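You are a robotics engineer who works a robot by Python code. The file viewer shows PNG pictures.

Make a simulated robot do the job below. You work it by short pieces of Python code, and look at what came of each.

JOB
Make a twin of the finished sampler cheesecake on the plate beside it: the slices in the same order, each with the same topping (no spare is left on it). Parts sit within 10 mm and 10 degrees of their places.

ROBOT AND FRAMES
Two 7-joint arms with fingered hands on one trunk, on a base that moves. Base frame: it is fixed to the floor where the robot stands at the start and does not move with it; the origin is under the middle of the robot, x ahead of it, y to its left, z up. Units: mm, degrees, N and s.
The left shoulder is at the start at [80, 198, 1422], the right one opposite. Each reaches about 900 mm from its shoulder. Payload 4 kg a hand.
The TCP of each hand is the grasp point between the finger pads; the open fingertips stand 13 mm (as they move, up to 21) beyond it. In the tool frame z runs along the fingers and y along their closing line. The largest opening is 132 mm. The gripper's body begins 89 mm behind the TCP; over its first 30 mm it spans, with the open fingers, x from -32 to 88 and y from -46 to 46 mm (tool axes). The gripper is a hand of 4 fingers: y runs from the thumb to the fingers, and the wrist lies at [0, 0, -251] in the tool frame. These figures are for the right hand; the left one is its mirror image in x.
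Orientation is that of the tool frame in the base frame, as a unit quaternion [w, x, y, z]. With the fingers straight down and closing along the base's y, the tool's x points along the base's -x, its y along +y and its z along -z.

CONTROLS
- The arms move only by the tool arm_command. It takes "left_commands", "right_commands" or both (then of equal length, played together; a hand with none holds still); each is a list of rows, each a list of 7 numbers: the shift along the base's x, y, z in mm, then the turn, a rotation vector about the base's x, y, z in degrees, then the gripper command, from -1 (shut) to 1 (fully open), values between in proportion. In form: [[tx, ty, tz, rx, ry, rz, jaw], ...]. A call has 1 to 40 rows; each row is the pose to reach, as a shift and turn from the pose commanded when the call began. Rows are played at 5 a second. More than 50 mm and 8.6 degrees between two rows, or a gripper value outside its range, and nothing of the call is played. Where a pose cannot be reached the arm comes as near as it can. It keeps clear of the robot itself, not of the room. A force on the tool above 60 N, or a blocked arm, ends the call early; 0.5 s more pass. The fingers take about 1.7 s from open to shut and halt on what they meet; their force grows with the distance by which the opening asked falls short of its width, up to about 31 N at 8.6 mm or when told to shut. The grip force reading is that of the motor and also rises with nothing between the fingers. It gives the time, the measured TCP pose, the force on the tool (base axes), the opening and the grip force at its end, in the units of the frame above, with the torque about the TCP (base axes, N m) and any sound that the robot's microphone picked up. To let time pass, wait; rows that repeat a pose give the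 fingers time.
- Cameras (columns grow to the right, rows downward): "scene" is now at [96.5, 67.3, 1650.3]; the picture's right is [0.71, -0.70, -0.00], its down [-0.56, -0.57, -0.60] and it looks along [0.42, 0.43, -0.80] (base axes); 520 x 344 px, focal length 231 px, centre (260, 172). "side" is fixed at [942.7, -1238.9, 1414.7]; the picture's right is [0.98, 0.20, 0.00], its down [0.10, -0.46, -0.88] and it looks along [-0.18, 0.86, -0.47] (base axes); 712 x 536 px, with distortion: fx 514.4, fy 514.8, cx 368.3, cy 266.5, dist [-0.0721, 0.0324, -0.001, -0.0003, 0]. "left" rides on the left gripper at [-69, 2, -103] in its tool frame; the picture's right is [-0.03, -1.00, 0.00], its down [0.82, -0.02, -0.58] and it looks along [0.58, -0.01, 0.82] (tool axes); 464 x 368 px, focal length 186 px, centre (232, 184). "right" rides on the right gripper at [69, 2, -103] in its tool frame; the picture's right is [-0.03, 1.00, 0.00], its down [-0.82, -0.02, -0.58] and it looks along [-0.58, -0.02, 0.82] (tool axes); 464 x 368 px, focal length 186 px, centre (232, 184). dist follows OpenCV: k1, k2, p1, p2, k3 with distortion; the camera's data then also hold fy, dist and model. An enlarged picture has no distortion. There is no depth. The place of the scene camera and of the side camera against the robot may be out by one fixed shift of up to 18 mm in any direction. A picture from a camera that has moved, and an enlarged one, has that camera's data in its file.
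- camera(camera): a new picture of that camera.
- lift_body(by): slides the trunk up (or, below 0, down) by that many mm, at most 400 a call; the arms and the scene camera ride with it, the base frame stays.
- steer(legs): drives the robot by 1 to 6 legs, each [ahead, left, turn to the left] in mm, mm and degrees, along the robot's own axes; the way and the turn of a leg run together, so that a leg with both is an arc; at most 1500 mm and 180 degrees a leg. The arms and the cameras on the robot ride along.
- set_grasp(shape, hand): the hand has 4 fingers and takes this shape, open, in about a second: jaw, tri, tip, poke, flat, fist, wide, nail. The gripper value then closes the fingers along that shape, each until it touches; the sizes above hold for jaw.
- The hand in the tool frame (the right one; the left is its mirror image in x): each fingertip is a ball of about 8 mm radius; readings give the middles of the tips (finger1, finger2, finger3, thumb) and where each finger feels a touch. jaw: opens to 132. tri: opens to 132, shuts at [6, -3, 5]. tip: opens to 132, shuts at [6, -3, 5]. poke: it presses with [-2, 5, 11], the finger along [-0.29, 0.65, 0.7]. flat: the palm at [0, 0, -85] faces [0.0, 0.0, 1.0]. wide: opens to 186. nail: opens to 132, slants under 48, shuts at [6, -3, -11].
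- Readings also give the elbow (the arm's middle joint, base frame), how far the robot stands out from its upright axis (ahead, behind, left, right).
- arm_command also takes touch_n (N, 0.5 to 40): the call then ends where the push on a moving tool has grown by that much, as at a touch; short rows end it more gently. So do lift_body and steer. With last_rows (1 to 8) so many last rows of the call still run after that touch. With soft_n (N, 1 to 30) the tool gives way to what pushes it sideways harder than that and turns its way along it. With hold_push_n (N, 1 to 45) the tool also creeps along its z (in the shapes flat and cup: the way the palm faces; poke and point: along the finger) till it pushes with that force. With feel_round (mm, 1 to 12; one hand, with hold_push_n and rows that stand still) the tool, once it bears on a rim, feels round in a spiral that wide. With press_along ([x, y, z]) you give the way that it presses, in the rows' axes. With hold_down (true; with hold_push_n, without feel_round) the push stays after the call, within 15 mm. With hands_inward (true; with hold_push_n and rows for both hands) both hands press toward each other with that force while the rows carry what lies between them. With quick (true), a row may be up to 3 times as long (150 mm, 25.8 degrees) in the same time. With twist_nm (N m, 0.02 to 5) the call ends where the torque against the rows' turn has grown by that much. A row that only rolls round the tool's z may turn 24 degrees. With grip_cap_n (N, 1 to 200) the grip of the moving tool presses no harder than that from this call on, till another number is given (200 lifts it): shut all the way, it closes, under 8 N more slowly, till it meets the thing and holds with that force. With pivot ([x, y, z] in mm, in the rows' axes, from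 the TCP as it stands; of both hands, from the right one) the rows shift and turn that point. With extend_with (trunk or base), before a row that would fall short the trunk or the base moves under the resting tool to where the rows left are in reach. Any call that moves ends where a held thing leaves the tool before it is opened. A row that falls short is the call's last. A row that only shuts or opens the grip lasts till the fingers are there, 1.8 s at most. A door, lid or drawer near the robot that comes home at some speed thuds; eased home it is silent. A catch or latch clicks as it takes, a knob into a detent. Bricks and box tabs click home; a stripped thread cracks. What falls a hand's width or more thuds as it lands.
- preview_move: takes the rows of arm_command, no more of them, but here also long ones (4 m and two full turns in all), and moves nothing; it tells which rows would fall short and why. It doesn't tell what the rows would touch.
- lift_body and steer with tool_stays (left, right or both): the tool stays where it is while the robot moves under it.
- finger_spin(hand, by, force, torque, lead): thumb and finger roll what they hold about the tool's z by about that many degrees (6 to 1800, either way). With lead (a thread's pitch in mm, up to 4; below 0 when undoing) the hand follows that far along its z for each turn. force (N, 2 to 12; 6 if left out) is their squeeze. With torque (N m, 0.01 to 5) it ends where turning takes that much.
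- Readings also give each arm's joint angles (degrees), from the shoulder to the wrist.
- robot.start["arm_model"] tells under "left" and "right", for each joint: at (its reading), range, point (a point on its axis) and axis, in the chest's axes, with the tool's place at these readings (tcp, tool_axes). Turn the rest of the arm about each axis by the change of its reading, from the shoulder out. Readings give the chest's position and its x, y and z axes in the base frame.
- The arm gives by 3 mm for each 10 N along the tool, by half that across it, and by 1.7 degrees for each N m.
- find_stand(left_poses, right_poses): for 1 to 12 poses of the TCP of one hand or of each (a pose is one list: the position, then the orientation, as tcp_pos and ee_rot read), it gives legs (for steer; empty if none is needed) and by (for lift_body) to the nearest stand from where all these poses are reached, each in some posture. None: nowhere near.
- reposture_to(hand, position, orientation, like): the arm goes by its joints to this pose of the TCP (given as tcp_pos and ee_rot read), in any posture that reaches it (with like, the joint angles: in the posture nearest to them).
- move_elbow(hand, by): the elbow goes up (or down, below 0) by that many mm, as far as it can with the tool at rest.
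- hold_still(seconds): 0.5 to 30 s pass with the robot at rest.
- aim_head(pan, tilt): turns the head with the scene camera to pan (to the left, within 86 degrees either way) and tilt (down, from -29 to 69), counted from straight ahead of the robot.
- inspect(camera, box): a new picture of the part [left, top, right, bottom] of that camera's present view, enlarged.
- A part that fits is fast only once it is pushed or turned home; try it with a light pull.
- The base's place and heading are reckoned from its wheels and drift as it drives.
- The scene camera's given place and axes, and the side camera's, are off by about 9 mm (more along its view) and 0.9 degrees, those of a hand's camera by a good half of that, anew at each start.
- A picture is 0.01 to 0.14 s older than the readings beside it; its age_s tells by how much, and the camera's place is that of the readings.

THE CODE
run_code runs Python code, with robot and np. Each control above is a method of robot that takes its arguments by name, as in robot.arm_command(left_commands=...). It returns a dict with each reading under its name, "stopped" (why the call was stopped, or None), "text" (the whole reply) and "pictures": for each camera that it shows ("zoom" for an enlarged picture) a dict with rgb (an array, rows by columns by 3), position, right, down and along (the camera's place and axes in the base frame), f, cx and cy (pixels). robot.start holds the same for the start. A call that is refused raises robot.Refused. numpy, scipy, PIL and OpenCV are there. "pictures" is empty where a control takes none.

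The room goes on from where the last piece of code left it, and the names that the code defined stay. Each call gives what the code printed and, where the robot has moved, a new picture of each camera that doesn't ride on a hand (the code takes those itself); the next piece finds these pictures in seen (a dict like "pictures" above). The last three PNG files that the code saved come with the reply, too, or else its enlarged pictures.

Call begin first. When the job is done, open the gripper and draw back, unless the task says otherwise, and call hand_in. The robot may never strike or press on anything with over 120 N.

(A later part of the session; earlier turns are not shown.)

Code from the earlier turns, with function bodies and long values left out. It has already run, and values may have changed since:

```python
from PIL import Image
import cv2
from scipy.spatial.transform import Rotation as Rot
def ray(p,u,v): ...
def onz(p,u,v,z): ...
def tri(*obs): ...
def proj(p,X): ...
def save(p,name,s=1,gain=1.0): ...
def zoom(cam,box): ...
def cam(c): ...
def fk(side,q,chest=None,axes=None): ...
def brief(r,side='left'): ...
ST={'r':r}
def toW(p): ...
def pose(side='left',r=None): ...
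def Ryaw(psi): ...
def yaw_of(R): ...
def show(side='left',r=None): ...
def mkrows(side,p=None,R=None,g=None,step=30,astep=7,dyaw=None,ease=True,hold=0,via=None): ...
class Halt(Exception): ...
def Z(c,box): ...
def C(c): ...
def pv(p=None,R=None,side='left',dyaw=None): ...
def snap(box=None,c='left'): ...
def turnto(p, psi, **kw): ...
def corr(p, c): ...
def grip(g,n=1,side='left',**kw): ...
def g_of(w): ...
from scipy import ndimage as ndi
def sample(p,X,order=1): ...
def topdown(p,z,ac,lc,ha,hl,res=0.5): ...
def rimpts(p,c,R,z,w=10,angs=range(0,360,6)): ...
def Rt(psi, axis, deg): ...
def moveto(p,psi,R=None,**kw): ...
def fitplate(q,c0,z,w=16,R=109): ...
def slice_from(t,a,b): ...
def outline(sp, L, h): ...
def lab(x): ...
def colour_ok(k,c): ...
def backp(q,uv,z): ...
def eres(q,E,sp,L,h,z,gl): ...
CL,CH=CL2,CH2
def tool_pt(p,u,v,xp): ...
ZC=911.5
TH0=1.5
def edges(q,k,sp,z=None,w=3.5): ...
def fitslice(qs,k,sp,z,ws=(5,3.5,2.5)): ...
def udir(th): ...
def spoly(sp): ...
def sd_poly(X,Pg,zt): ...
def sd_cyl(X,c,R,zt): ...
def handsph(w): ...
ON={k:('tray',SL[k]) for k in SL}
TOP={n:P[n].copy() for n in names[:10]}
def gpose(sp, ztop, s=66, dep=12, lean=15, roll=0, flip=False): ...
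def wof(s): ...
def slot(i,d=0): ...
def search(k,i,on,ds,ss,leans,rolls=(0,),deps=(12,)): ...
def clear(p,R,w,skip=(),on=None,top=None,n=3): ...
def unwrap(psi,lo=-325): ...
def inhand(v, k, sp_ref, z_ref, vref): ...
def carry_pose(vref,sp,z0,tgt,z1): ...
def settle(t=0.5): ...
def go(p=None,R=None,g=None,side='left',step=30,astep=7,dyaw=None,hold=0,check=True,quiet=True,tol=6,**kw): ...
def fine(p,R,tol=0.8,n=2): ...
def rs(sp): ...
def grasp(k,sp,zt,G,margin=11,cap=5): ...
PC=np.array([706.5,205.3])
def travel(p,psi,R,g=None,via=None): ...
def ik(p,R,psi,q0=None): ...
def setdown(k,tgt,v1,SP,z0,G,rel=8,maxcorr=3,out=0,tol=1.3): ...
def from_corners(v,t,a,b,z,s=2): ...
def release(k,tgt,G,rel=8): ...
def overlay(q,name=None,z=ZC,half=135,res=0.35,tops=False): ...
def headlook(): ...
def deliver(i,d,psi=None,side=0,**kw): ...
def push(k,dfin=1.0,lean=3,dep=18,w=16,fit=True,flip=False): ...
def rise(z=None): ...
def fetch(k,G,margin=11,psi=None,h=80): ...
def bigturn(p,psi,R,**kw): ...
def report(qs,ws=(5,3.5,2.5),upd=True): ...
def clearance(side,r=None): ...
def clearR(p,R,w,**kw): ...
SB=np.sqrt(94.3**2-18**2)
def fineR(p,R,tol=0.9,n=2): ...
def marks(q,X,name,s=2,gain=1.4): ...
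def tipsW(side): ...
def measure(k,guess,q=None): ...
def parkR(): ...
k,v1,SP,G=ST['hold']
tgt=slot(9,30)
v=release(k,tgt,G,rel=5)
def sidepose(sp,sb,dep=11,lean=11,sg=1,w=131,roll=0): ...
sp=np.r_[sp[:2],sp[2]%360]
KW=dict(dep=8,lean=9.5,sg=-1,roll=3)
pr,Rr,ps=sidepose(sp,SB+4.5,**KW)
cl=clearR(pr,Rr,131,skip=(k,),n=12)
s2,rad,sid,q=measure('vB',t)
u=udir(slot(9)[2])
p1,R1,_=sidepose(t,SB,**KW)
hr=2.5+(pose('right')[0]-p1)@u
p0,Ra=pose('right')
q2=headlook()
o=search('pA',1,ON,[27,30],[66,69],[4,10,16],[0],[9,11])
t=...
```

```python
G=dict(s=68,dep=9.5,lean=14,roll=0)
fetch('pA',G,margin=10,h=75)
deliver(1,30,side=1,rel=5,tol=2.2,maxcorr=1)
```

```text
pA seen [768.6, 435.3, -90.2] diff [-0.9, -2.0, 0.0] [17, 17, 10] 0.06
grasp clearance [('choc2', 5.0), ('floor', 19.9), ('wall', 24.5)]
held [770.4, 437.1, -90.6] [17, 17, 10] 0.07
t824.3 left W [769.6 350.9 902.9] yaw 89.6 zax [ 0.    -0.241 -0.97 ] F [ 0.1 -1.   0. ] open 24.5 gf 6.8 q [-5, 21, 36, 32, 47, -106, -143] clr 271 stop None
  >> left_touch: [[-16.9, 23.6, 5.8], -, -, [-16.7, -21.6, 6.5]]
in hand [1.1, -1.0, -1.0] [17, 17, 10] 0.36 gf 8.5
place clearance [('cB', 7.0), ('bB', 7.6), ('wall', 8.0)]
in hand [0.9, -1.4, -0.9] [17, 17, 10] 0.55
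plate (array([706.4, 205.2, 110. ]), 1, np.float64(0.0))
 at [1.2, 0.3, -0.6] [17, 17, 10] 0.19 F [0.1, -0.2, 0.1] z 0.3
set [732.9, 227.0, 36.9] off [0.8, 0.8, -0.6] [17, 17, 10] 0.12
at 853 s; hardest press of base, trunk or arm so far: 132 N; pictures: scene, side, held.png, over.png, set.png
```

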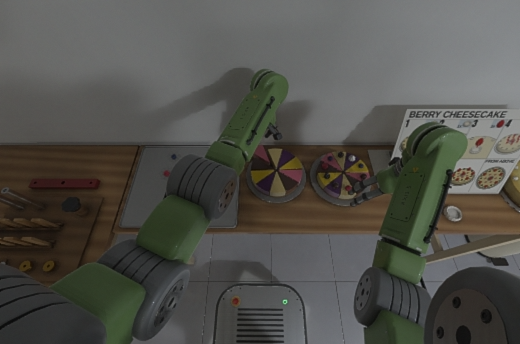

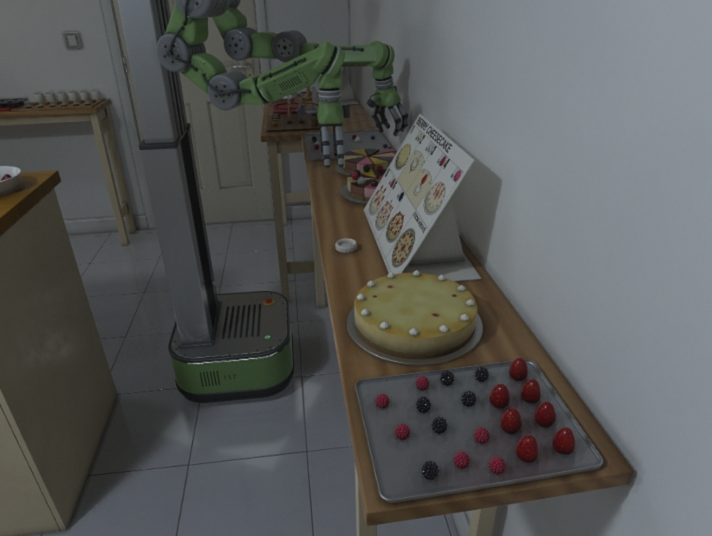

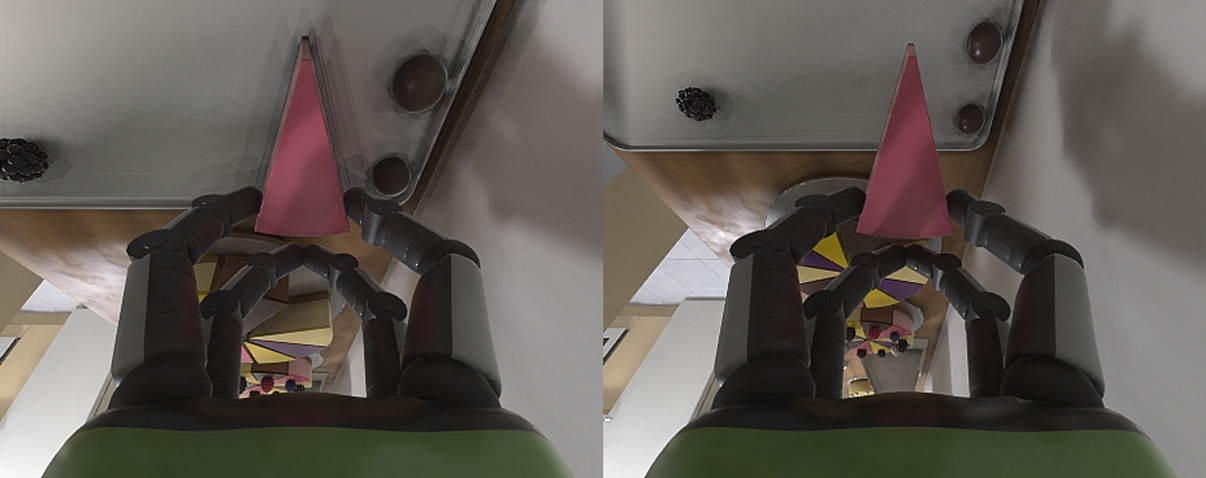

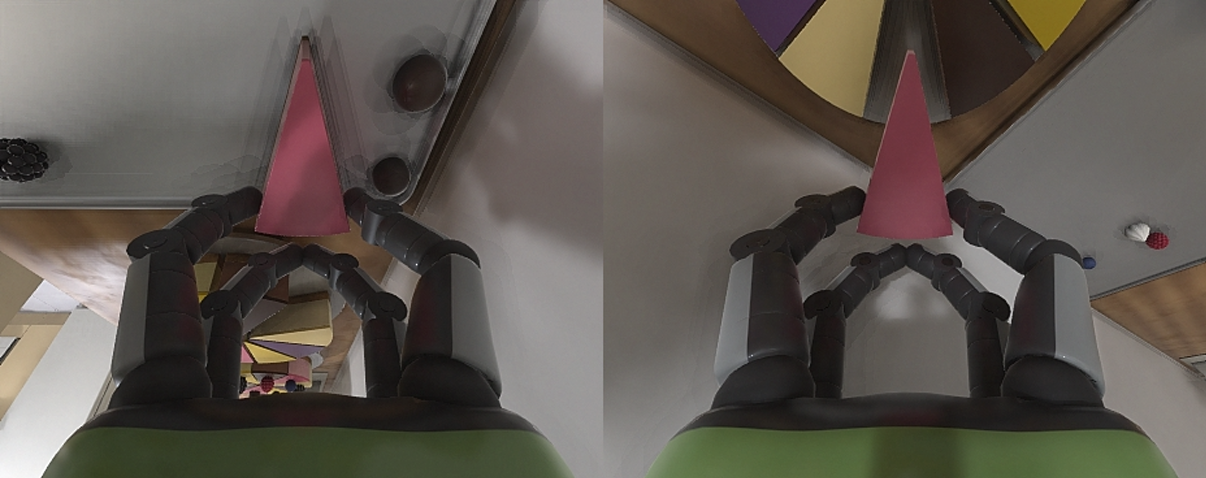

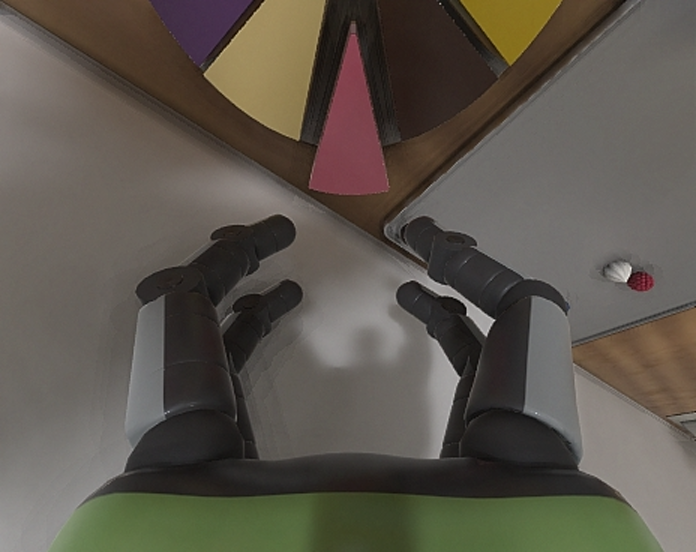

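```python
k='pA';sp=ON[k][1];KW=dict(dep=8,lean=10,sg=-1,roll=-3)
pr,Rr,ps=sidepose(sp,SB+4.5,**KW);cl=clear(pr,Rr,131,skip=(k,),n=12);print(cl)
assert dict(cl)['wall']>10
travel(pr+[-25,0,55],unwrap(ps),Rr,g=1)
go(pr+[0,0,24],Rr,step=8,touch_n=3);fine(pr+[0,0,24],Rr)
go(pr,Rr,step=4,touch_n=3,quiet=False)
if ST['stop']: raise Halt('touch')
fine(pr,Rr,tol=1.3,n=1)
t=slot(1,9);t[:2]+=udir(t[2]+90)[:2]*0.8;p1,R1,_=sidepose(t,SB,**KW)
go(p1,R1,step=2.5,astep=0.5,touch_n=5,quiet=False);print('hand radial',9+(pose()[0]-p1)@udir(t[2]))
v=snap();s2,rad,sid,q=measure(k,t,corr(v,CL));save(v,'l',1.5,1.3)
```

```text
[('vA', 6.3), ('cA', 6.4), ('pB', 8.2), ('yB', 8.5), ('bA', 11.5), ('yA', 12.3), ('vB', 14.3), ('wall', 19.0), ('cB', 20.3), ('bB', 20.6), ('plate', 28.5), ('floor', 30.3)]
t868.8 left W [752.3 241.8 920.5] yaw 126.1 zax [-0.111 -0.141 -0.984] F [ 0.3 -0.9 -0.1] open 132.0 gf 0.1 q [-18, 34, 31, 19, 44, -107, -92] clr 276 stop None
t873.4 left W [730.5 227.7 920.7] yaw 126.8 zax [-0.103 -0.149 -0.983] F [-0.2  0.1 -0.7] open 132.1 gf 0.1 q [-20, 27, 39, 22, 45, -109, -88] clr 260 stop None
hand radial 8.594449312976217
  pA radial 10.1 side 0.6 (point 1.2) turn -0.6 [16, 17, 10] 0.47
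at 873 s; hardest press of base, trunk or arm so far: 132 N; pictures: scene, side, l.png
```

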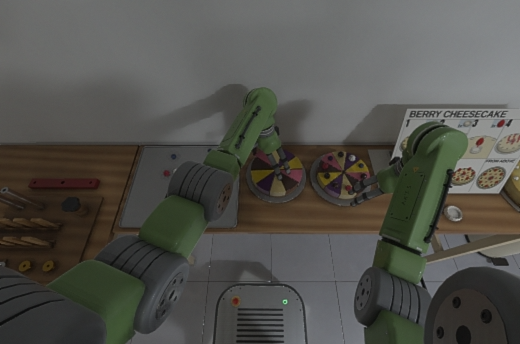

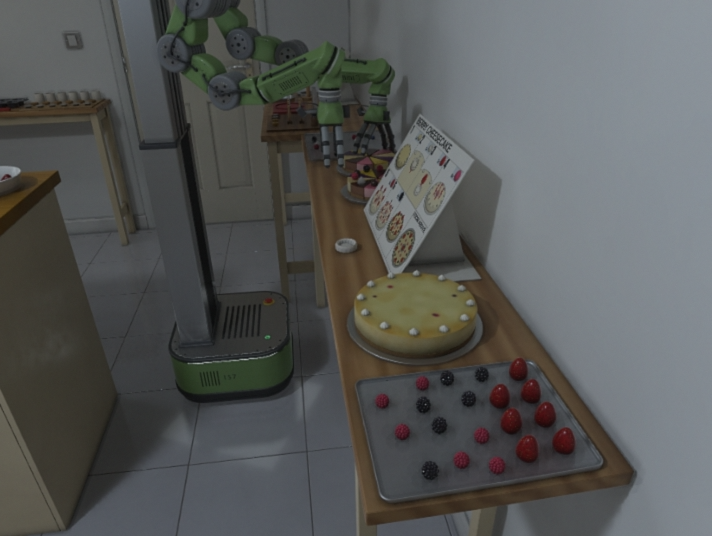

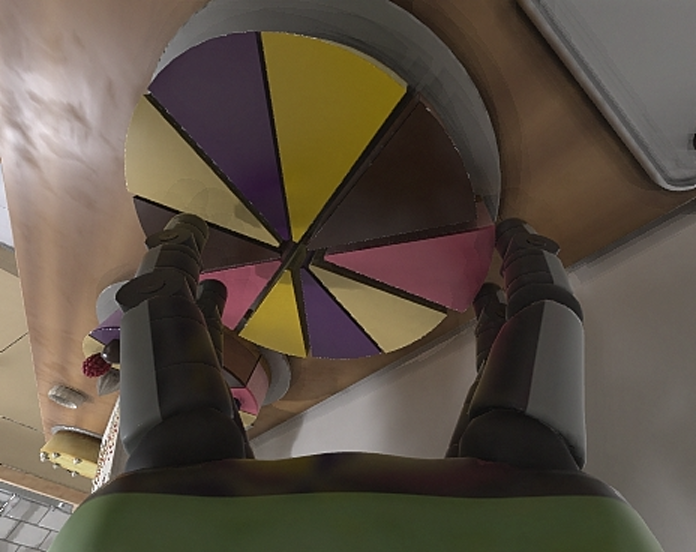

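```python
u=udir(slot(1)[2])
p0,Ra=pose();go(p0-u*7.5,Ra,step=1.5,touch_n=5,check=False)
s2,rad,sid,q=measure(k,slot(1,2),corr(snap(),CL))
if rad>3:
    p0,Ra=pose();go(p0-u*(rad-2),Ra,step=1,touch_n=5,check=False);s2,rad,sid,q=measure(k,slot(1,2),corr(snap(),CL))
p0,Ra=pose();go(p0+u*6+[0,0,1],Ra,step=3,check=False);go(p0+u*6+[0,0,40],Ra,step=10)
ON[k]=('plate',slot(1,2))
travel([700,480,1010],-180,Ryaw(-180),g=1)
q2=headlook();report(q2);overlay(q2,'ov')
T1=snap();save(T1,'t1',2,1.4)
T2=snap([130,150,330,250]);save(T2,'t2',2,1.4)
```

```text
pA radial 2.1 side 1.1 (point 2.1) turn -1.0 [17, 17, 10] 0.46
cB 0 radial 1.8 side 1.5 (point 1.3) turn 0.2 [17, 17, 10] 0.07
cA 5 radial 1.9 side -1.2 (point -1.2) turn 0.0 [17, 17, 4] 0.07
yA 3 radial 2.7 side 1.3 (point 0.8) turn 0.5 [17, 17, 10] 0.08
yB 8 radial 2.0 side 0.1 (point -1.2) turn 1.3 [17, 17, 10] 0.09
bA 6 radial -6.9 side -1.5 (point -1.7) turn 0.2 [17, 17, 0] 0.05
bB 2 radial -6.1 side 0.9 (point 2.0) turn -1.1 [5, 17, 0] 0.11
pA 1 radial 2.3 side 1.1 (point 2.0) turn -0.9 [17, 17, 10] 0.08
pB 7 radial 1.2 side -1.2 (point -1.4) turn 0.1 [17, 17, 10] 0.06
at 886 s; hardest press of base, trunk or arm so far: 132 N; pictures: scene, side, ov.png, t1.png, t2.png
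```

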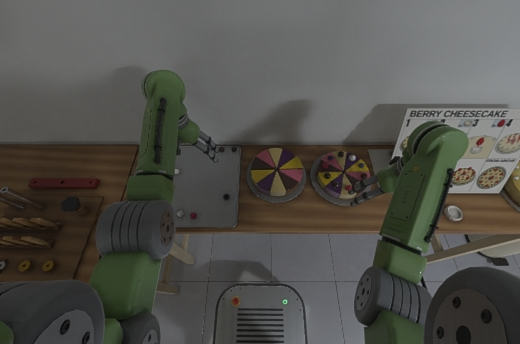

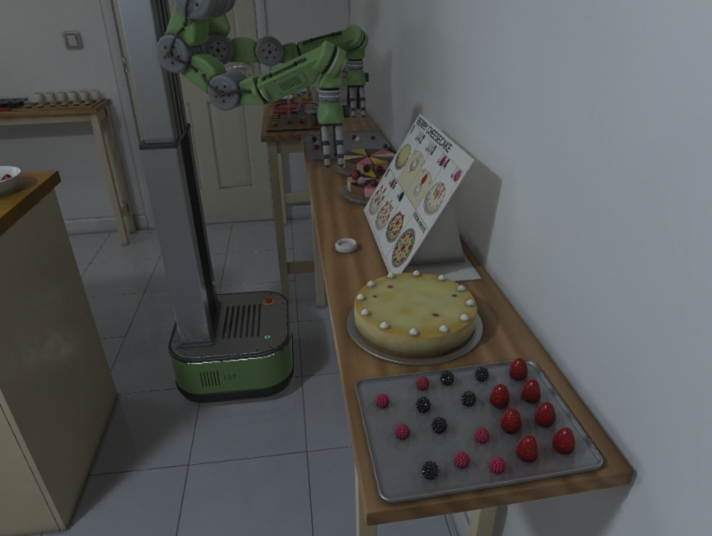

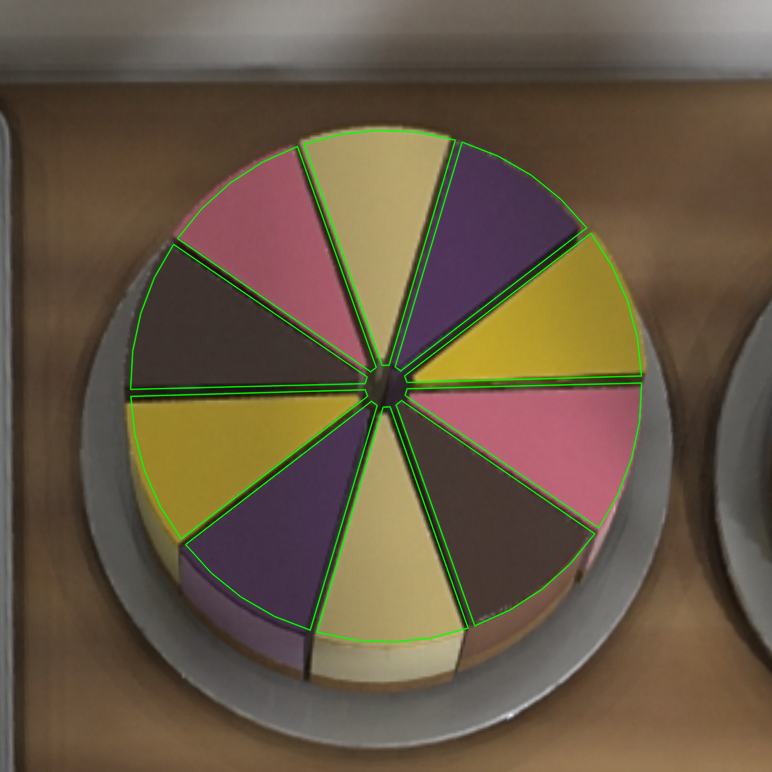

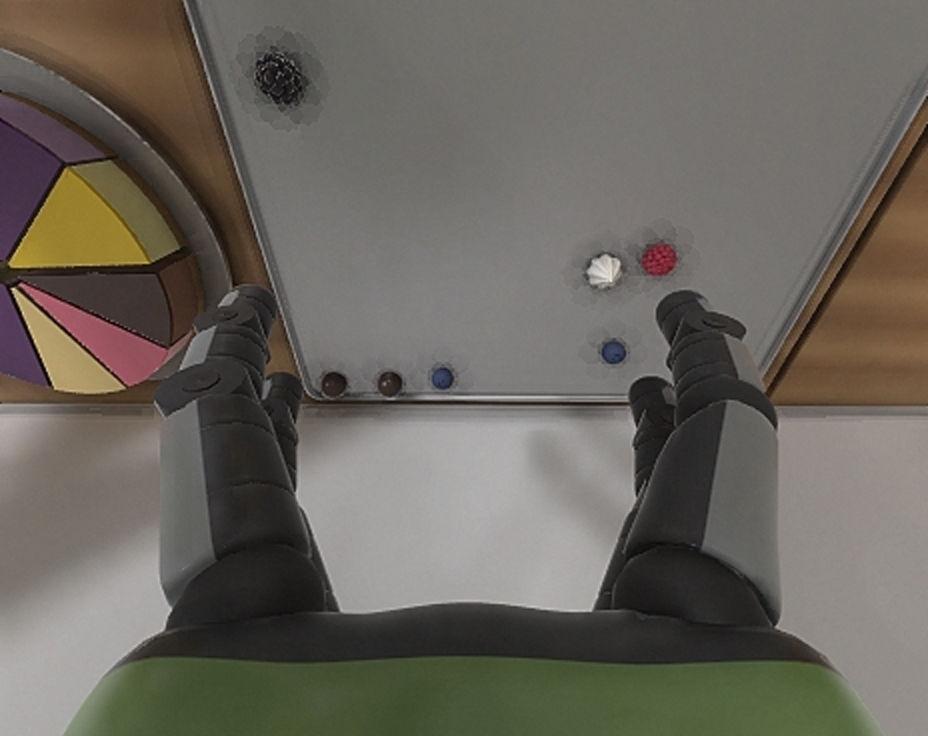

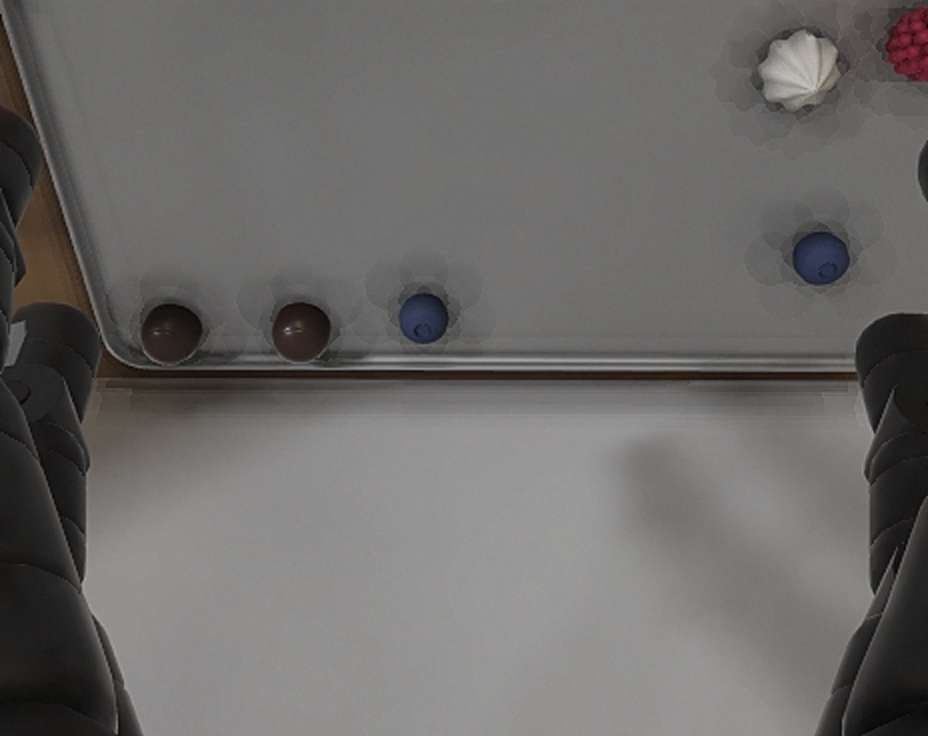

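```python
ZF=861.4
TYPE={'bla':dict(w=22,hc=11),'ras':dict(w=21,hc=9.5),'blu':dict(w=17,hc=7.5),'cho':dict(w=21,hc=7),'ros':dict(w=22,hc=5.5)}
def findtop(q,name,c,zs,name_png=None,half=22):
    ty=name[:3];T=TYPE[ty];res=0.2;z=zs+T['hc']
    im=topdown(q,z,c[0],c[1],half,half,res);L=cv2.cvtColor((im/255).astype(np.float32),cv2.COLOR_RGB2Lab)
    n=im.shape[0];yy,xx=np.mgrid[:n,:n];rr=np.hypot(yy-n/2,xx-n/2)*res
    bg=np.median(L[(rr>14)&(rr<19)],0);fg=np.median(L[rr<5],0)
    W_=np.array([0.5,1,1]) if ty in('ras','blu') else np.ones(3)
    d=(fg-bg)*W_;sc=((L-bg)*W_)@d/(d@d)
    m=ndi.binary_fill_holes(ndi.binary_closing(cv2.GaussianBlur(sc.astype(np.float32),(0,0),1.5)>(0.6 if ty in('bla','cho') else 0.45),iterations=4))
    m=ndi.binary_opening(m,iterations=12)&(rr<18);lb,nl=ndi.label(m)
    if nl==0: return None,0,im
    j=min(range(1,nl+1),key=lambda j:rr[lb==j].mean());m=lb==j
    cy,cx=ndi.center_of_mass(m);P_=np.array([c[0]+half-cy*res,c[1]+half-cx*res,z])
    ev=np.sqrt(np.linalg.eigvalsh(np.cov(np.stack(np.nonzero(m)))))*4*res
    vis=np.clip(im*1.5,0,255).astype(np.uint8).copy();cs,_=cv2.findContours(m.astype(np.uint8),cv2.RETR_EXTERNAL,cv2.CHAIN_APPROX_NONE);cv2.drawContours(vis,cs,-1,(0,255,0),1)
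    return P_,ev.round(1),vis
def tpose(c,zs,psi,lean=6,flip=False,h=10.5,roll=0):
    # one finger pair round c, ball middles h over the surface; lean>0 lifts the other pair
    R=Ryaw(psi);sx=-1 if flip else 1
    R=R@Rot.from_euler('x',roll,degrees=True).as_matrix()@Rot.from_euler('y',sx*lean,degrees=True).as_matrix()
    return np.array([c[0],c[1],zs+h])-R@np.array([-18*sx,0,5]),R
def tslot(i): return np.r_[PC,ZC]+udir(TH0+36*i)*67.5
p,R=tpose([0,0],0,-180,lean=20);print('free pair z',(p+R@np.array([18,0,5])).round(1))
PLAN=[('black2',3,-160.5,6,False,-160),('choc1',4,-124.5,-3,True,-180),('rasp2',5,-268.5,6,False,-180),('ros2',6,-232.5,6,False,-180),('choc2',7,-16.5,-3,True,-180),('blue1',8,-160.5,6,False,-160),('ros1',9,-124.5,4,False,-180),('black1',0,-88.5,3,False,-90),('blue2',1,-232.5,-2,True,-180),('rasp1',2,-196.5,27,False,-180)]
top=dict(TOP)
for n_,i,psi,le,fl,pp in PLAN:
    p,R=tpose(TOP[n_],ZF,pp,le,fl);a_=clear(p,R,34,skip=(n_,'floor'),top=top,n=2),ik(p+[0,0,50],R,pp)
    p,R=tpose(tslot(i),ZC,psi,le,fl);b_=clear(p,R,30,skip=(n_,)+tuple(ON),top=top,n=2),ik(p,R,psi),ik(p+[0,0,50],R,psi)[0][5:]
    print(n_,a_,'\n      ',b_);top[n_]=tslot(i)+[0,0,TYPE[n_[:3]]['hc']]
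vis=[]
for n_ in ('black2','ros1','rasp1','blue1','blue2','choc1','choc2'):
    P_,ev,vi=findtop(corr(T1,CL),n_,TOP[n_],ZF);print(n_,(P_-TOP[n_]).round(1),ev);vis.append(vi)
Image.fromarray(np.hstack(vis)).save('vis.png')
```

```text
free pair z [33.8  0.  22.8]
black2 ([('plate', 47.3), ('yA', 49.9)], ([-12, -34, 87, 41, 31, -107, -24], 0.0)) 
       ([('plate', 40.4), ('floor', 49.7)], ([-24, -2, 71, 21, 28, -104, -14], 0.0), [-114, -10])
choc1 ([('blue2', -1.4), ('choc2', -0.6)], ([-4, 26, 47, 13, 30, -99, -56], 0.0)) 
       ([('black2', 20.6), ('plate', 38.5)], ([-32, -7, 74, 23, 33, -110, 33], 0.0), [-121, 38])
rasp2 ([('ros2', 0.4), ('black1', 58.1)], ([6, -53, 86, 62, 36, -109, -61], 0.0)) 
       ([('choc1', 20.8), ('plate', 40.4)], ([-32, -4, 72, 22, 39, -106, -113], 0.0), [-116, -108])
ros2 ([('black1', 17.2), ('rasp1', 109.7)], ([14, -50, 87, 58, 36, -108, -69], 0.0)) 
       ([('rasp2', 20.7), ('plate', 40.4)], ([-35, 6, 65, 18, 33, -100, -76], 0.0), [-110, -72])
choc2 ([('wall', 5.8), ('plate', 33.6)], ([-9, 28, 44, 12, 29, -98, -51], 0.0)) 
       ([('ros2', 20.7), ('model', 36.5)], ([-34, 39, 32, 11, 33, -103, 140], 0.0), [-113, 145])
blue1 ([('wall', 13.1), ('rasp1', 45.8)], ([15, 28, 44, 12, 28, -94, -56], 0.0)) 
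       ([('choc2', 20.8), ('plate', 40.4)], ([-34, 38, 33, 11, 24, -94, -8], 0.0), [-104, -4])
ros1 ([('rasp1', -7.8), ('wall', 72.4)], ([14, 5, 66, 19, 33, -103, -72], 0.0)) 
       ([('blue1', 20.8), ('wall', 24.8)], ([-29, 50, 17, 12, 25, -95, 24], 0.1), [-105, 28])
black1 ([('rasp1', 107.9), ('blue2', 242.5)], ([27, -44, 88, 50, 35, -114, 11], 0.0)) 
       ([('ros1', 20.9), ('wall', 22.9)], ([-25, 44, 26, 12, 28, -99, 57], 0.0), [-109, 61])
blue2 ([('wall', 11.5), ('rasp1', 108.9)], ([1, 24, 48, 13, 31, -101, -60], 0.0)) 
       ([('black2', 12.6), ('black1', 20.6)], ([-21, 21, 52, 14, 33, -102, -90], 0.0), [-112, -85])
rasp1 ([('wall', 103.7), ('plate', 242.6)], ([23, -25, 82, 32, 33, -77, -94], 0.0)) 
       ([('blue2', 1.0), ('black2', 17.8)], ([-22, -19, 79, 29, 18, -74, -63], 0.0), [-83, -60])
black2 [-0.3 -1.5 -0.2] [19.5 24.2]
ros1 [-1.2  0.3 -1.2] [20.3 20.7]
rasp1 [-0.1  0.5 -0.1] [20.7 24.5]
blue1 [ 0.5  0.5 -0.5] [18.3 23.8]
blue2 [ 1.3 -0.6 -1.4] [18.5 23.5]
choc1 [ 1.3 -0.6 -1.1] [22.3 28.3]
choc2 [ 2.5 -1.  -2.9] [22.4 30.7]
at 886 s; hardest press of base, trunk or arm so far: 132 N; pictures: vis.png
```

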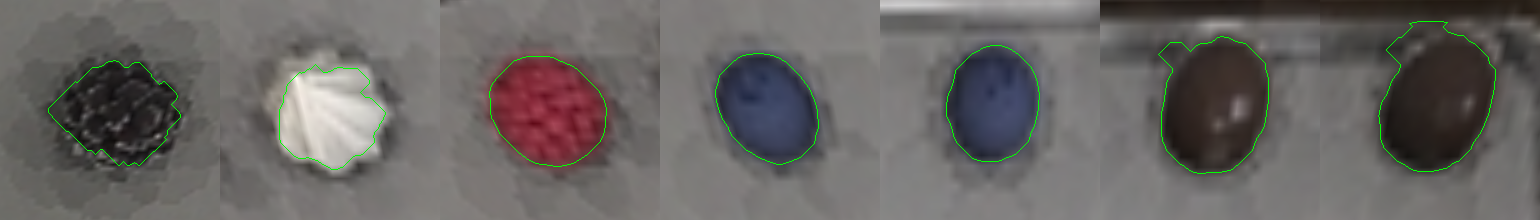

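```python
SAFE=965
def zoomon(X,hw=45):
    q=corr(C('left'),CL);u,v=proj(q,X)[0];u=np.clip(u,hw*1.26,464-hw*1.26);v=np.clip(v,hw,368-hw)
    return snap([u-hw*1.26,v-hw,u+hw*1.26,v+hw])
def tpick(n_,psi,lean,flip=False,margin=11,cap=3,h=None,off=(0,0),blend=0.6):
    T=TYPE[n_[:3]];c=TOP[n_].copy();w=T['w']+margin
    p,R=tpose(c,ZF,psi,lean,flip)
    travel(p+[0,0,42],psi,R,g=g_of(w))
    v=zoomon(c);P_,ev,vi=findtop(corr(v,CL),n_,c,ZF);Image.fromarray(cv2.resize(vi,None,fx=2,fy=2)).save('det.png');print(n_,'seen',(P_-c).round(1),ev)
    if np.linalg.norm((P_-c)[:2])>4.5: raise Halt('topping not as expected')
    c=c+(P_-c)*blend;TOP[n_]=c;c=c+np.r_[off,0]
    p,R=tpose(c,ZF,psi,lean,flip);print('clearance',clear(p,R,w,skip=(n_,'floor')))
    go(p+[0,0,20],R,step=10);fine(p+[0,0,20],R,tol=0.7)
    go(p+[0,0,5],R,step=4,touch_n=2)
    if ST['stop']: save(snap(),'l',2,1.4);raise Halt('early touch')
    fine(p+[0,0,5],R,tol=0.9,n=1)
    if h is None:
        go(p+[0,0,-6],R,step=1,touch_n=1.8);zt=pose()[0][2];print('floor touch at h=%.1f'%(zt-p[2]+10.5),ST['stop'] is not None)
        p[2]=zt+1.0;go(p,R,step=1,check=False)
    else:
        p[2]+=h-10.5;go(p,R,step=1.2,touch_n=2)
    print('hand off',(pose()[0]-p).round(1),ST['r']['left_ft_force'])
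    tclose(n_,cap,flip,lean)
def tclose(n_,cap,flip,lean):
    grip(-1,grip_cap_n=cap)
    for _ in range(8):
        r=grip(-1,n=4)
        if r['left_finger_force']>0.6*cap: break
    settle();show();print(ST['r']['left_fingertips'])
    a=np.array([18 if flip else -18,0,5]);p0,Ra=pose();v1=zoomon(p0+Ra@a,50)
    go(p0+[0,0,12],Ra,step=4);go(p0+[0,0,45],Ra,step=12);p1,Rb=pose();v2=zoomon(p1+Rb@a,50);show()
    save(np.hstack([v1['rgb'],v2['rgb']]),'held',1.3,1.5)
    ST['top']=dict(n=n_,p=p0,R=Ra,flip=flip,lean=lean,v=v1)
tpick('black2',-160,6)
```

```text
black2 seen [ 0.3 -0.1 -0.2] [21.2 25.7]
clearance [('plate', 47.5), ('yA', 50.0), ('vA', 54.7)]
t897.6 left W [632.6 387.8 881.4] yaw -159.9 zax [ 0.1    0.036 -0.994] F [0.4 0.2 0. ] open 32.2 gf 0.1 q [-12, -29, 76, 43, 28, -102, -26] clr 214 stop stopped in row 7 (left hand): the force on the tool changed by as much as was asked; the commanded pose now lies on the row's line, as far along as the tool got
  >> left_touch: [[-23.0, 23.8, 14.0], -, -, -]
  >> stopped in row 7 (left hand): the force on the tool changed by as much as was asked; the commanded pose now lies on the row's line, as far along as the tool got
floor touch at h=13.1 True
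hand off [-0.3 -0.1 -0.2] [-0.1, -0.8, -0.1]
t902.1 left W [631.2 387.6 882.2] yaw -159.9 zax [ 0.1    0.036 -0.994] F [ 0.7 -0.4 -0.5] open 11.7 gf 2.8 q [-12, -29, 76, 43, 28, -102, -26] clr 214 stop None
  >> left_touch: [[-18.0, 10.3, 5.8], -, -, [-19.0, -10.8, 5.6]]
[[-18.0, 18.0, 5.3], [17.9, 8.6, 5.7], [17.9, -5.3, 4.4], [-17.7, -16.9, 5.6]]
t905.9 left W [630.3 387.3 926.8] yaw -159.8 zax [ 0.09   0.038 -0.995] F [-0.2  0.2 -0.1] open 11.7 gf 3.2 q [-12, -32, 83, 44, 33, -110, -22] clr 216 stop None
  >> left_touch: [[-18.5, 10.6, 5.8], -, -, [-19.5, -11.5, 5.6]]
at 906 s; hardest press of base, trunk or arm so far: 132 N; pictures: scene, side, det.png, held.png
```

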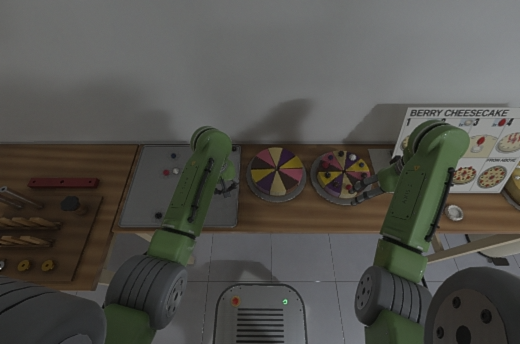

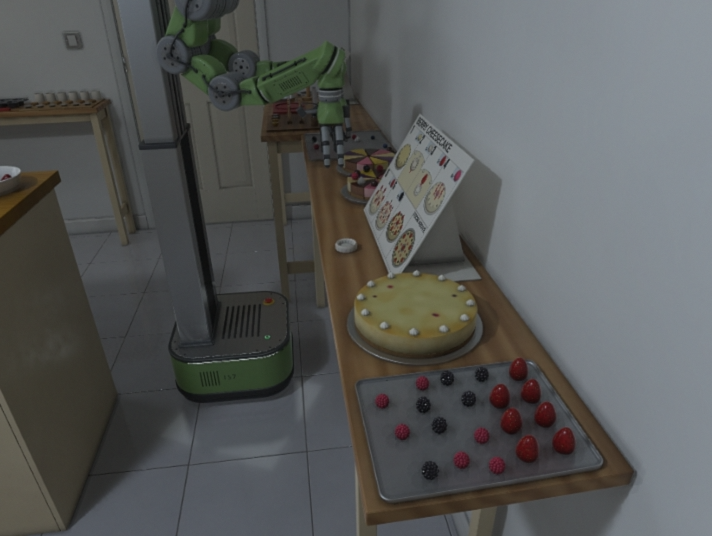

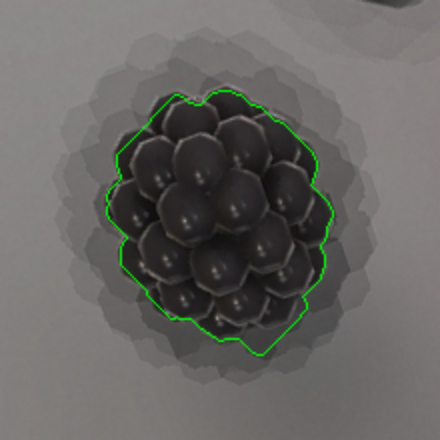

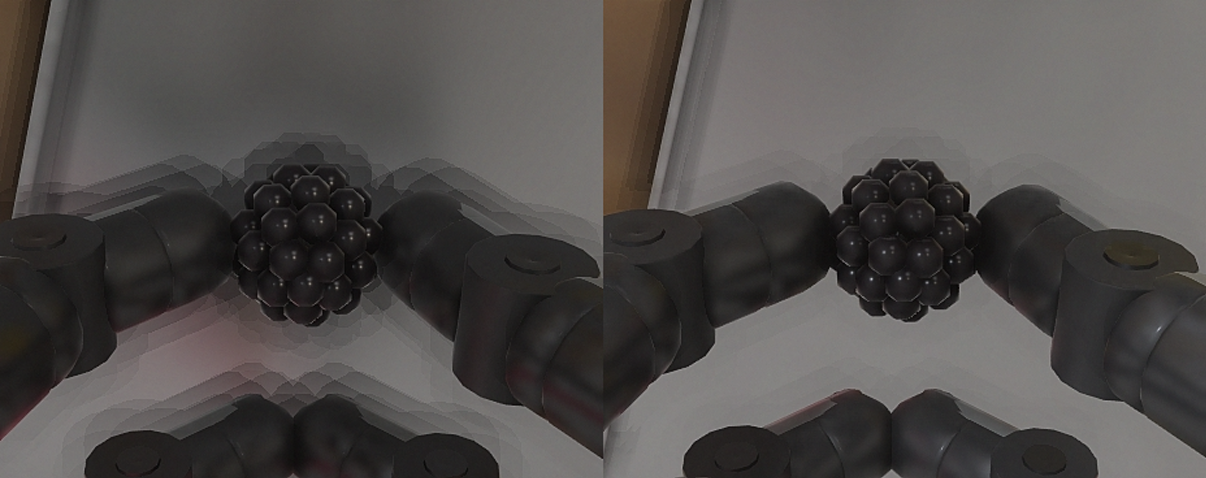

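```python
PLACED={}
def tplace(i,psi,rel=9,adj=(0,0)):
    H_=ST['top'];n_=H_['n'];T=TYPE[n_[:3]];c=tslot(i)+np.r_[adj,0]
    p,R=tpose(c,ZC,psi,H_['lean'],H_['flip']);p[2]=H_['p'][2]+48.5
    print('clearance',clear(p,R,T['w']+rel,skip=(n_,)+tuple(ON)))
    travel(p+[0,0,40],psi,R)
    if 'left_touch' not in ST['r']: show();save(snap(),'l',2,1.4);raise Halt('no touch: dropped?')
    go(p+[0,0,7],R,step=8,touch_n=2)
    if ST['stop']: raise Halt('early touch')
    fine(p+[0,0,6],R,tol=1.0)
    go(p+[0,0,-6],R,step=1,touch_n=1.5);print('touch',ST['stop'] is not None,'off',(pose()[0]-p).round(1),ST['r']['left_ft_force'])
    if not ST['stop']: raise Halt('no touch at the cake')
    a=np.array([18 if H_['flip'] else -18,0,5]);p0,Ra=pose();v1=zoomon(p0+Ra@a,50)
    grip(g_of(T['w']+rel),n=3);settle()
    v2=zoomon(p0+Ra@a,50)
    go(p0+[0,0,24],Ra,step=5);go(p0+[0,0,48],Ra,step=12)
    v3=zoomon(c+[0,0,T['hc']],50);P_,ev,vi=findtop(corr(v3,CL),n_,c,ZC)
    print(n_,'placed off',(P_-tslot(i))[:2].round(1),ev)
    save(np.hstack([v1['rgb'],v2['rgb'],v3['rgb']]),'put',1,1.5)
    TOP[n_]=np.r_[c[:2],ZC+T['hc']];PLACED[n_]=i
tplace(3,-160.5)
```

```text
clearance [('plate', 42.3), ('floor', 51.6), ('wall', 114.9)]
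t917.5 left W [699.8 274.2 927.5] yaw -160.4 zax [ 0.094  0.037 -0.995] F [0.1 0.5 0.5] open 11.7 gf 2.6 q [-24, -1, 67, 28, 31, -109, -12] clr 214 stop stopped in row 13 (left hand): the force on the tool changed by as much as was asked; the commanded pose now lies on the row's line, as far along as the tool got
  >> left_touch: [[-17.7, 10.9, 5.1], -, -, [-19.6, -11.2, 4.7]]
  >> stopped in row 13 (left hand): the force on the tool changed by as much as was asked; the commanded pose now lies on the row's line, as far along as the tool got
touch True off [-0.6 -0.5 -3.2] [-0.6, 0.3, 0.0]
black2 placed off [-2.1  0.9] [21.1 23.6]
at 924 s; hardest press of base, trunk or arm so far: 132 N; pictures: scene, side, put.png
```

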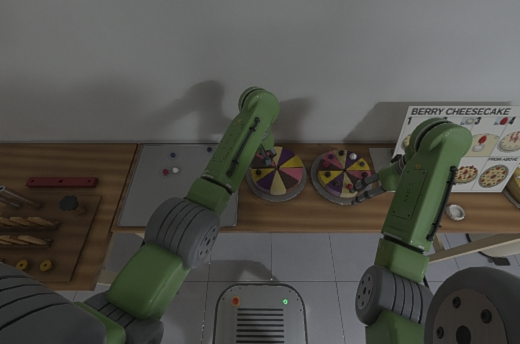

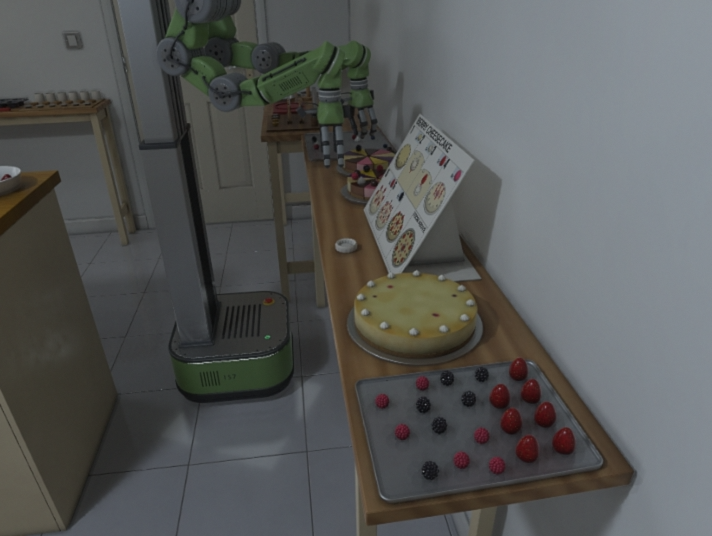

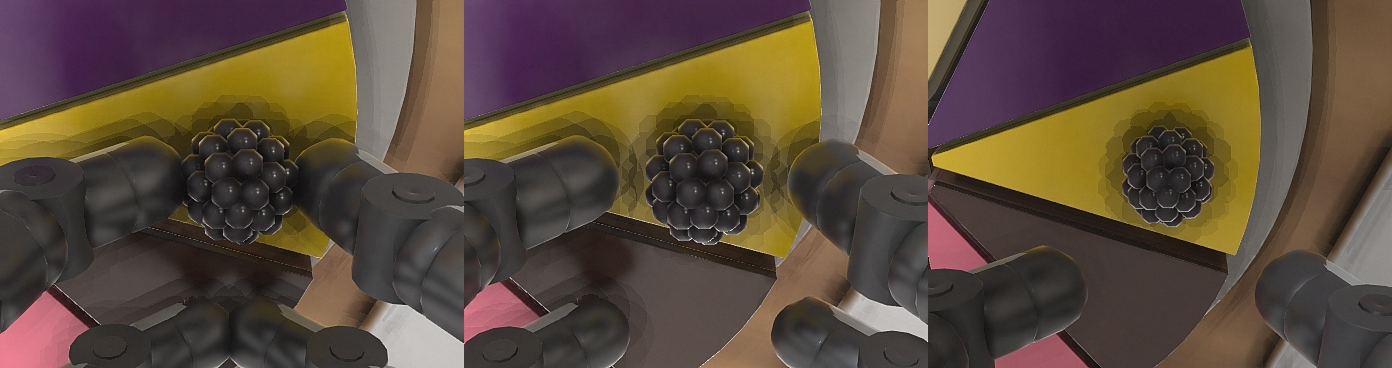

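```python
ZF=863.0
def tpick(n_,psi,lean,flip=False,margin=11,cap=3,h=None,off=(0,0),blend=0.6,up=0.6):
    T=TYPE[n_[:3]];c=TOP[n_].copy();w=T['w']+margin
    p,R=tpose(c,ZF,psi,lean,flip)
    travel(p+[-12 if c[0]>800 else 0,0,42],psi,R,g=g_of(w))
    v=zoomon(c);P_,ev,vi=findtop(corr(v,CL),n_,c,ZF);Image.fromarray(cv2.resize(vi,None,fx=2,fy=2)).save('det.png');print(n_,'seen',(P_-c).round(1),ev)
    if np.linalg.norm((P_-c)[:2])>4.5: raise Halt('topping not as expected')
    c=c+(P_-c)*blend;TOP[n_]=c;c=c+np.r_[off,0]
    p,R=tpose(c,ZF,psi,lean,flip);print('clearance',clear(p,R,w,skip=(n_,'floor')))
    go(p+[0,0,22],R,step=6,touch_n=3)
    if ST['stop']: raise Halt('early touch')
    fine(p+[0,0,22],R,tol=0.7)
    z1=7+max(0,-lean*0.63)
    go(p+[0,0,z1],R,step=3,touch_n=2)
    if ST['stop']: save(snap(),'l',2,1.4);raise Halt('early touch')
    fine(p+[0,0,z1],R,tol=0.9,n=1)
    go(p+[0,0,-6],R,step=1,touch_n=1.8);zt=pose()[0][2];print('floor touch at h=%.1f'%(zt-p[2]+10.5),ST['stop'] is not None)
    p[2]=zt+up;go(p,R,step=1,check=False)
    print('hand off',(pose()[0]-p).round(1),ST['r']['left_ft_force'])
    tclose(n_,cap,flip,lean)
def tplace(i,psi,rel=9,adj=(0,0)):
    H_=ST['top'];n_=H_['n'];T=TYPE[n_[:3]];c=tslot(i)+np.r_[adj,0]
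    p,R=tpose(c,ZC,psi,H_['lean'],H_['flip']);p[2]=H_['p'][2]+47.5
    print('clearance',clear(p,R,T['w']+rel,skip=(n_,)+tuple(ON)))
    travel(p+[0,0,42],psi,R)
    if 'left_touch' not in ST['r']: show();save(snap(),'l',2,1.4);raise Halt('no touch: dropped?')
    go(p+[0,0,8],R,step=8,touch_n=2)
    if ST['stop']: raise Halt('early touch')
    fine(p+[0,0,7],R,tol=1.0)
    go(p+[0,0,-7],R,step=1,touch_n=1.5);print('touch',ST['stop'] is not None,'off',(pose()[0]-p).round(1),ST['r']['left_ft_force'])
    if not ST['stop']: raise Halt('no touch at the cake')
    a=np.array([18 if H_['flip'] else -18,0,5]);p0,Ra=pose();v1=zoomon(p0+Ra@a,50)
    grip(g_of(T['w']+rel),n=3);settle()
    v2=zoomon(p0+Ra@a,50)
    go(p0+[0,0,24],Ra,step=5);go(p0+[0,0,48],Ra,step=12)
    v3=zoomon(c+[0,0,T['hc']],50);P_,ev,vi=findtop(corr(v3,CL),n_,c,ZC)
    print(n_,'placed off',None if P_ is None else (P_-tslot(i))[:2].round(1),ev)
    save(np.hstack([v1['rgb'],v2['rgb'],v3['rgb']]),'put',1,1.5)
    TOP[n_]=np.r_[c[:2],ZC+T['hc']];PLACED[n_]=i
SAFE=972
TOP['choc1'][:2]=[820.4,416.4]
tpick('choc1',-180,-2.5,flip=True,margin=9,blend=0.4,up=0.3)
```

```text
choc1 seen [-1.8 -0.2  0.5] [21.  28.7]
clearance [('blue2', 0.9), ('choc2', 1.4), ('wall', 5.4)]
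t936.8 left W [800.  415.8 880.3] yaw -180.0 zax [ 0.049 -0.001 -0.999] F [ 0.4 -0.1  0.8] open 29.6 gf 0.0 q [-4, 29, 34, 19, 29, -95, -57] clr 291 stop stopped in row 12 (left hand): the force on the tool changed by as much as was asked; the commanded pose now lies on the row's line, as far along as the tool got
  >> stopped in row 12 (left hand): the force on the tool changed by as much as was asked; the commanded pose now lies on the row's line, as far along as the tool got
floor touch at h=11.2 True
hand off [-0.3  0.6  1.1] [-0.8, -0.3, 0.0]
t941.5 left W [801.4 416.8 880. ] yaw -180.0 zax [ 0.041  0.001 -0.999] F [-0.9  0.3  1.6] open 2.7 gf 2.8 q [-4, 30, 33, 19, 29, -95, -57] clr 294 stop None
  >> left_touch: [-, [15.9, 12.3, 6.9], [18.3, -9.4, 7.3], -]
[[-18.2, 7.5, 5.4], [17.5, 16.6, 4.8], [18.7, -15.0, 4.8], [-18.1, -4.5, 4.5]]
t945.1 left W [800.6 416.7 925. ] yaw 179.9 zax [ 0.049 -0.001 -0.999] F [-0.3  0.6 -0.3] open 2.7 gf 2.7 q [-4, 25, 44, 20, 32, -104, -53] clr 282 stop None
  >> left_touch: [-, [16.3, 12.3, 8.5], [17.6, -9.1, 7.3], -]
at 945 s; hardest press of base, trunk or arm so far: 132 N; pictures: scene, side, det.png, held.png
```

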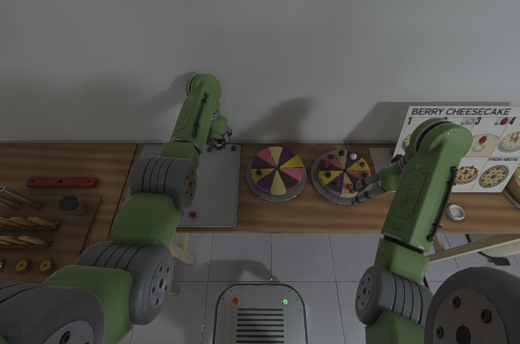

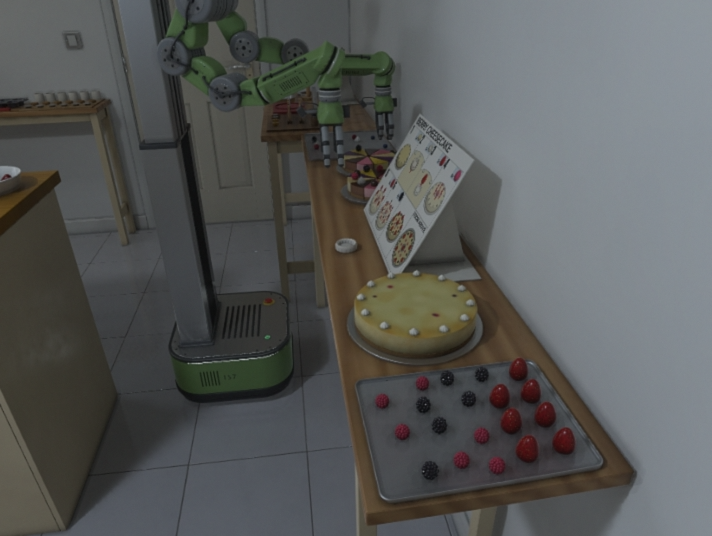

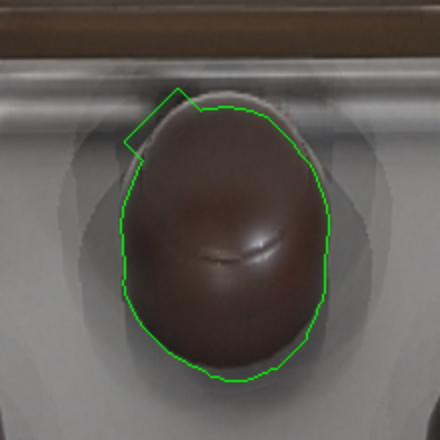

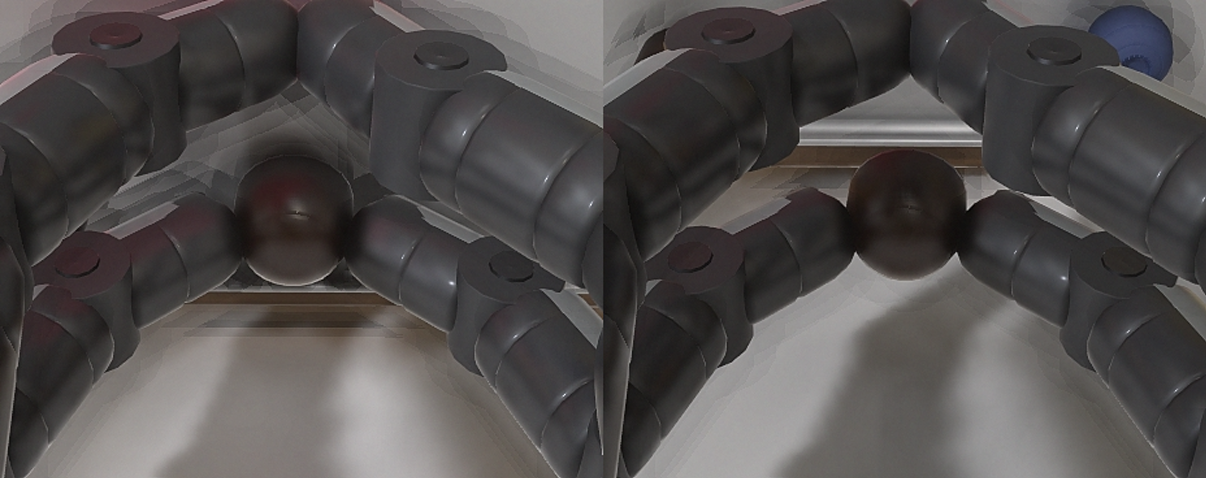

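```python
tplace(4,-124.5)
```

```text
clearance [('black2', 20.6), ('plate', 40.1), ('floor', 49.4)]
t961.3 left W [640.2 228.2 926.7] yaw -124.6 zax [ 0.024  0.037 -0.999] F [ 0.2 -0.9  0.7] open 2.8 gf 3.5 q [-31, -7, 80, 17, 32, -109, 32] clr 209 stop stopped in row 13 (left hand): the force on the tool changed by as much as was asked; the commanded pose now lies on the row's line, as far along as the tool got
  >> left_touch: [-, [17.6, 11.7, 7.7], [18.4, -9.1, 7.2], -]
  >> stopped in row 13 (left hand): the force on the tool changed by as much as was asked; the commanded pose now lies on the row's line, as far along as the tool got
touch True off [-0.3 -0.3 -0.8] [-0.9, -0.3, -0.1]
choc1 placed off [-0.2 -0.9] [21.1 26.5]
at 968 s; hardest press of base, trunk or arm so far: 132 N; pictures: scene, side, put.png
```

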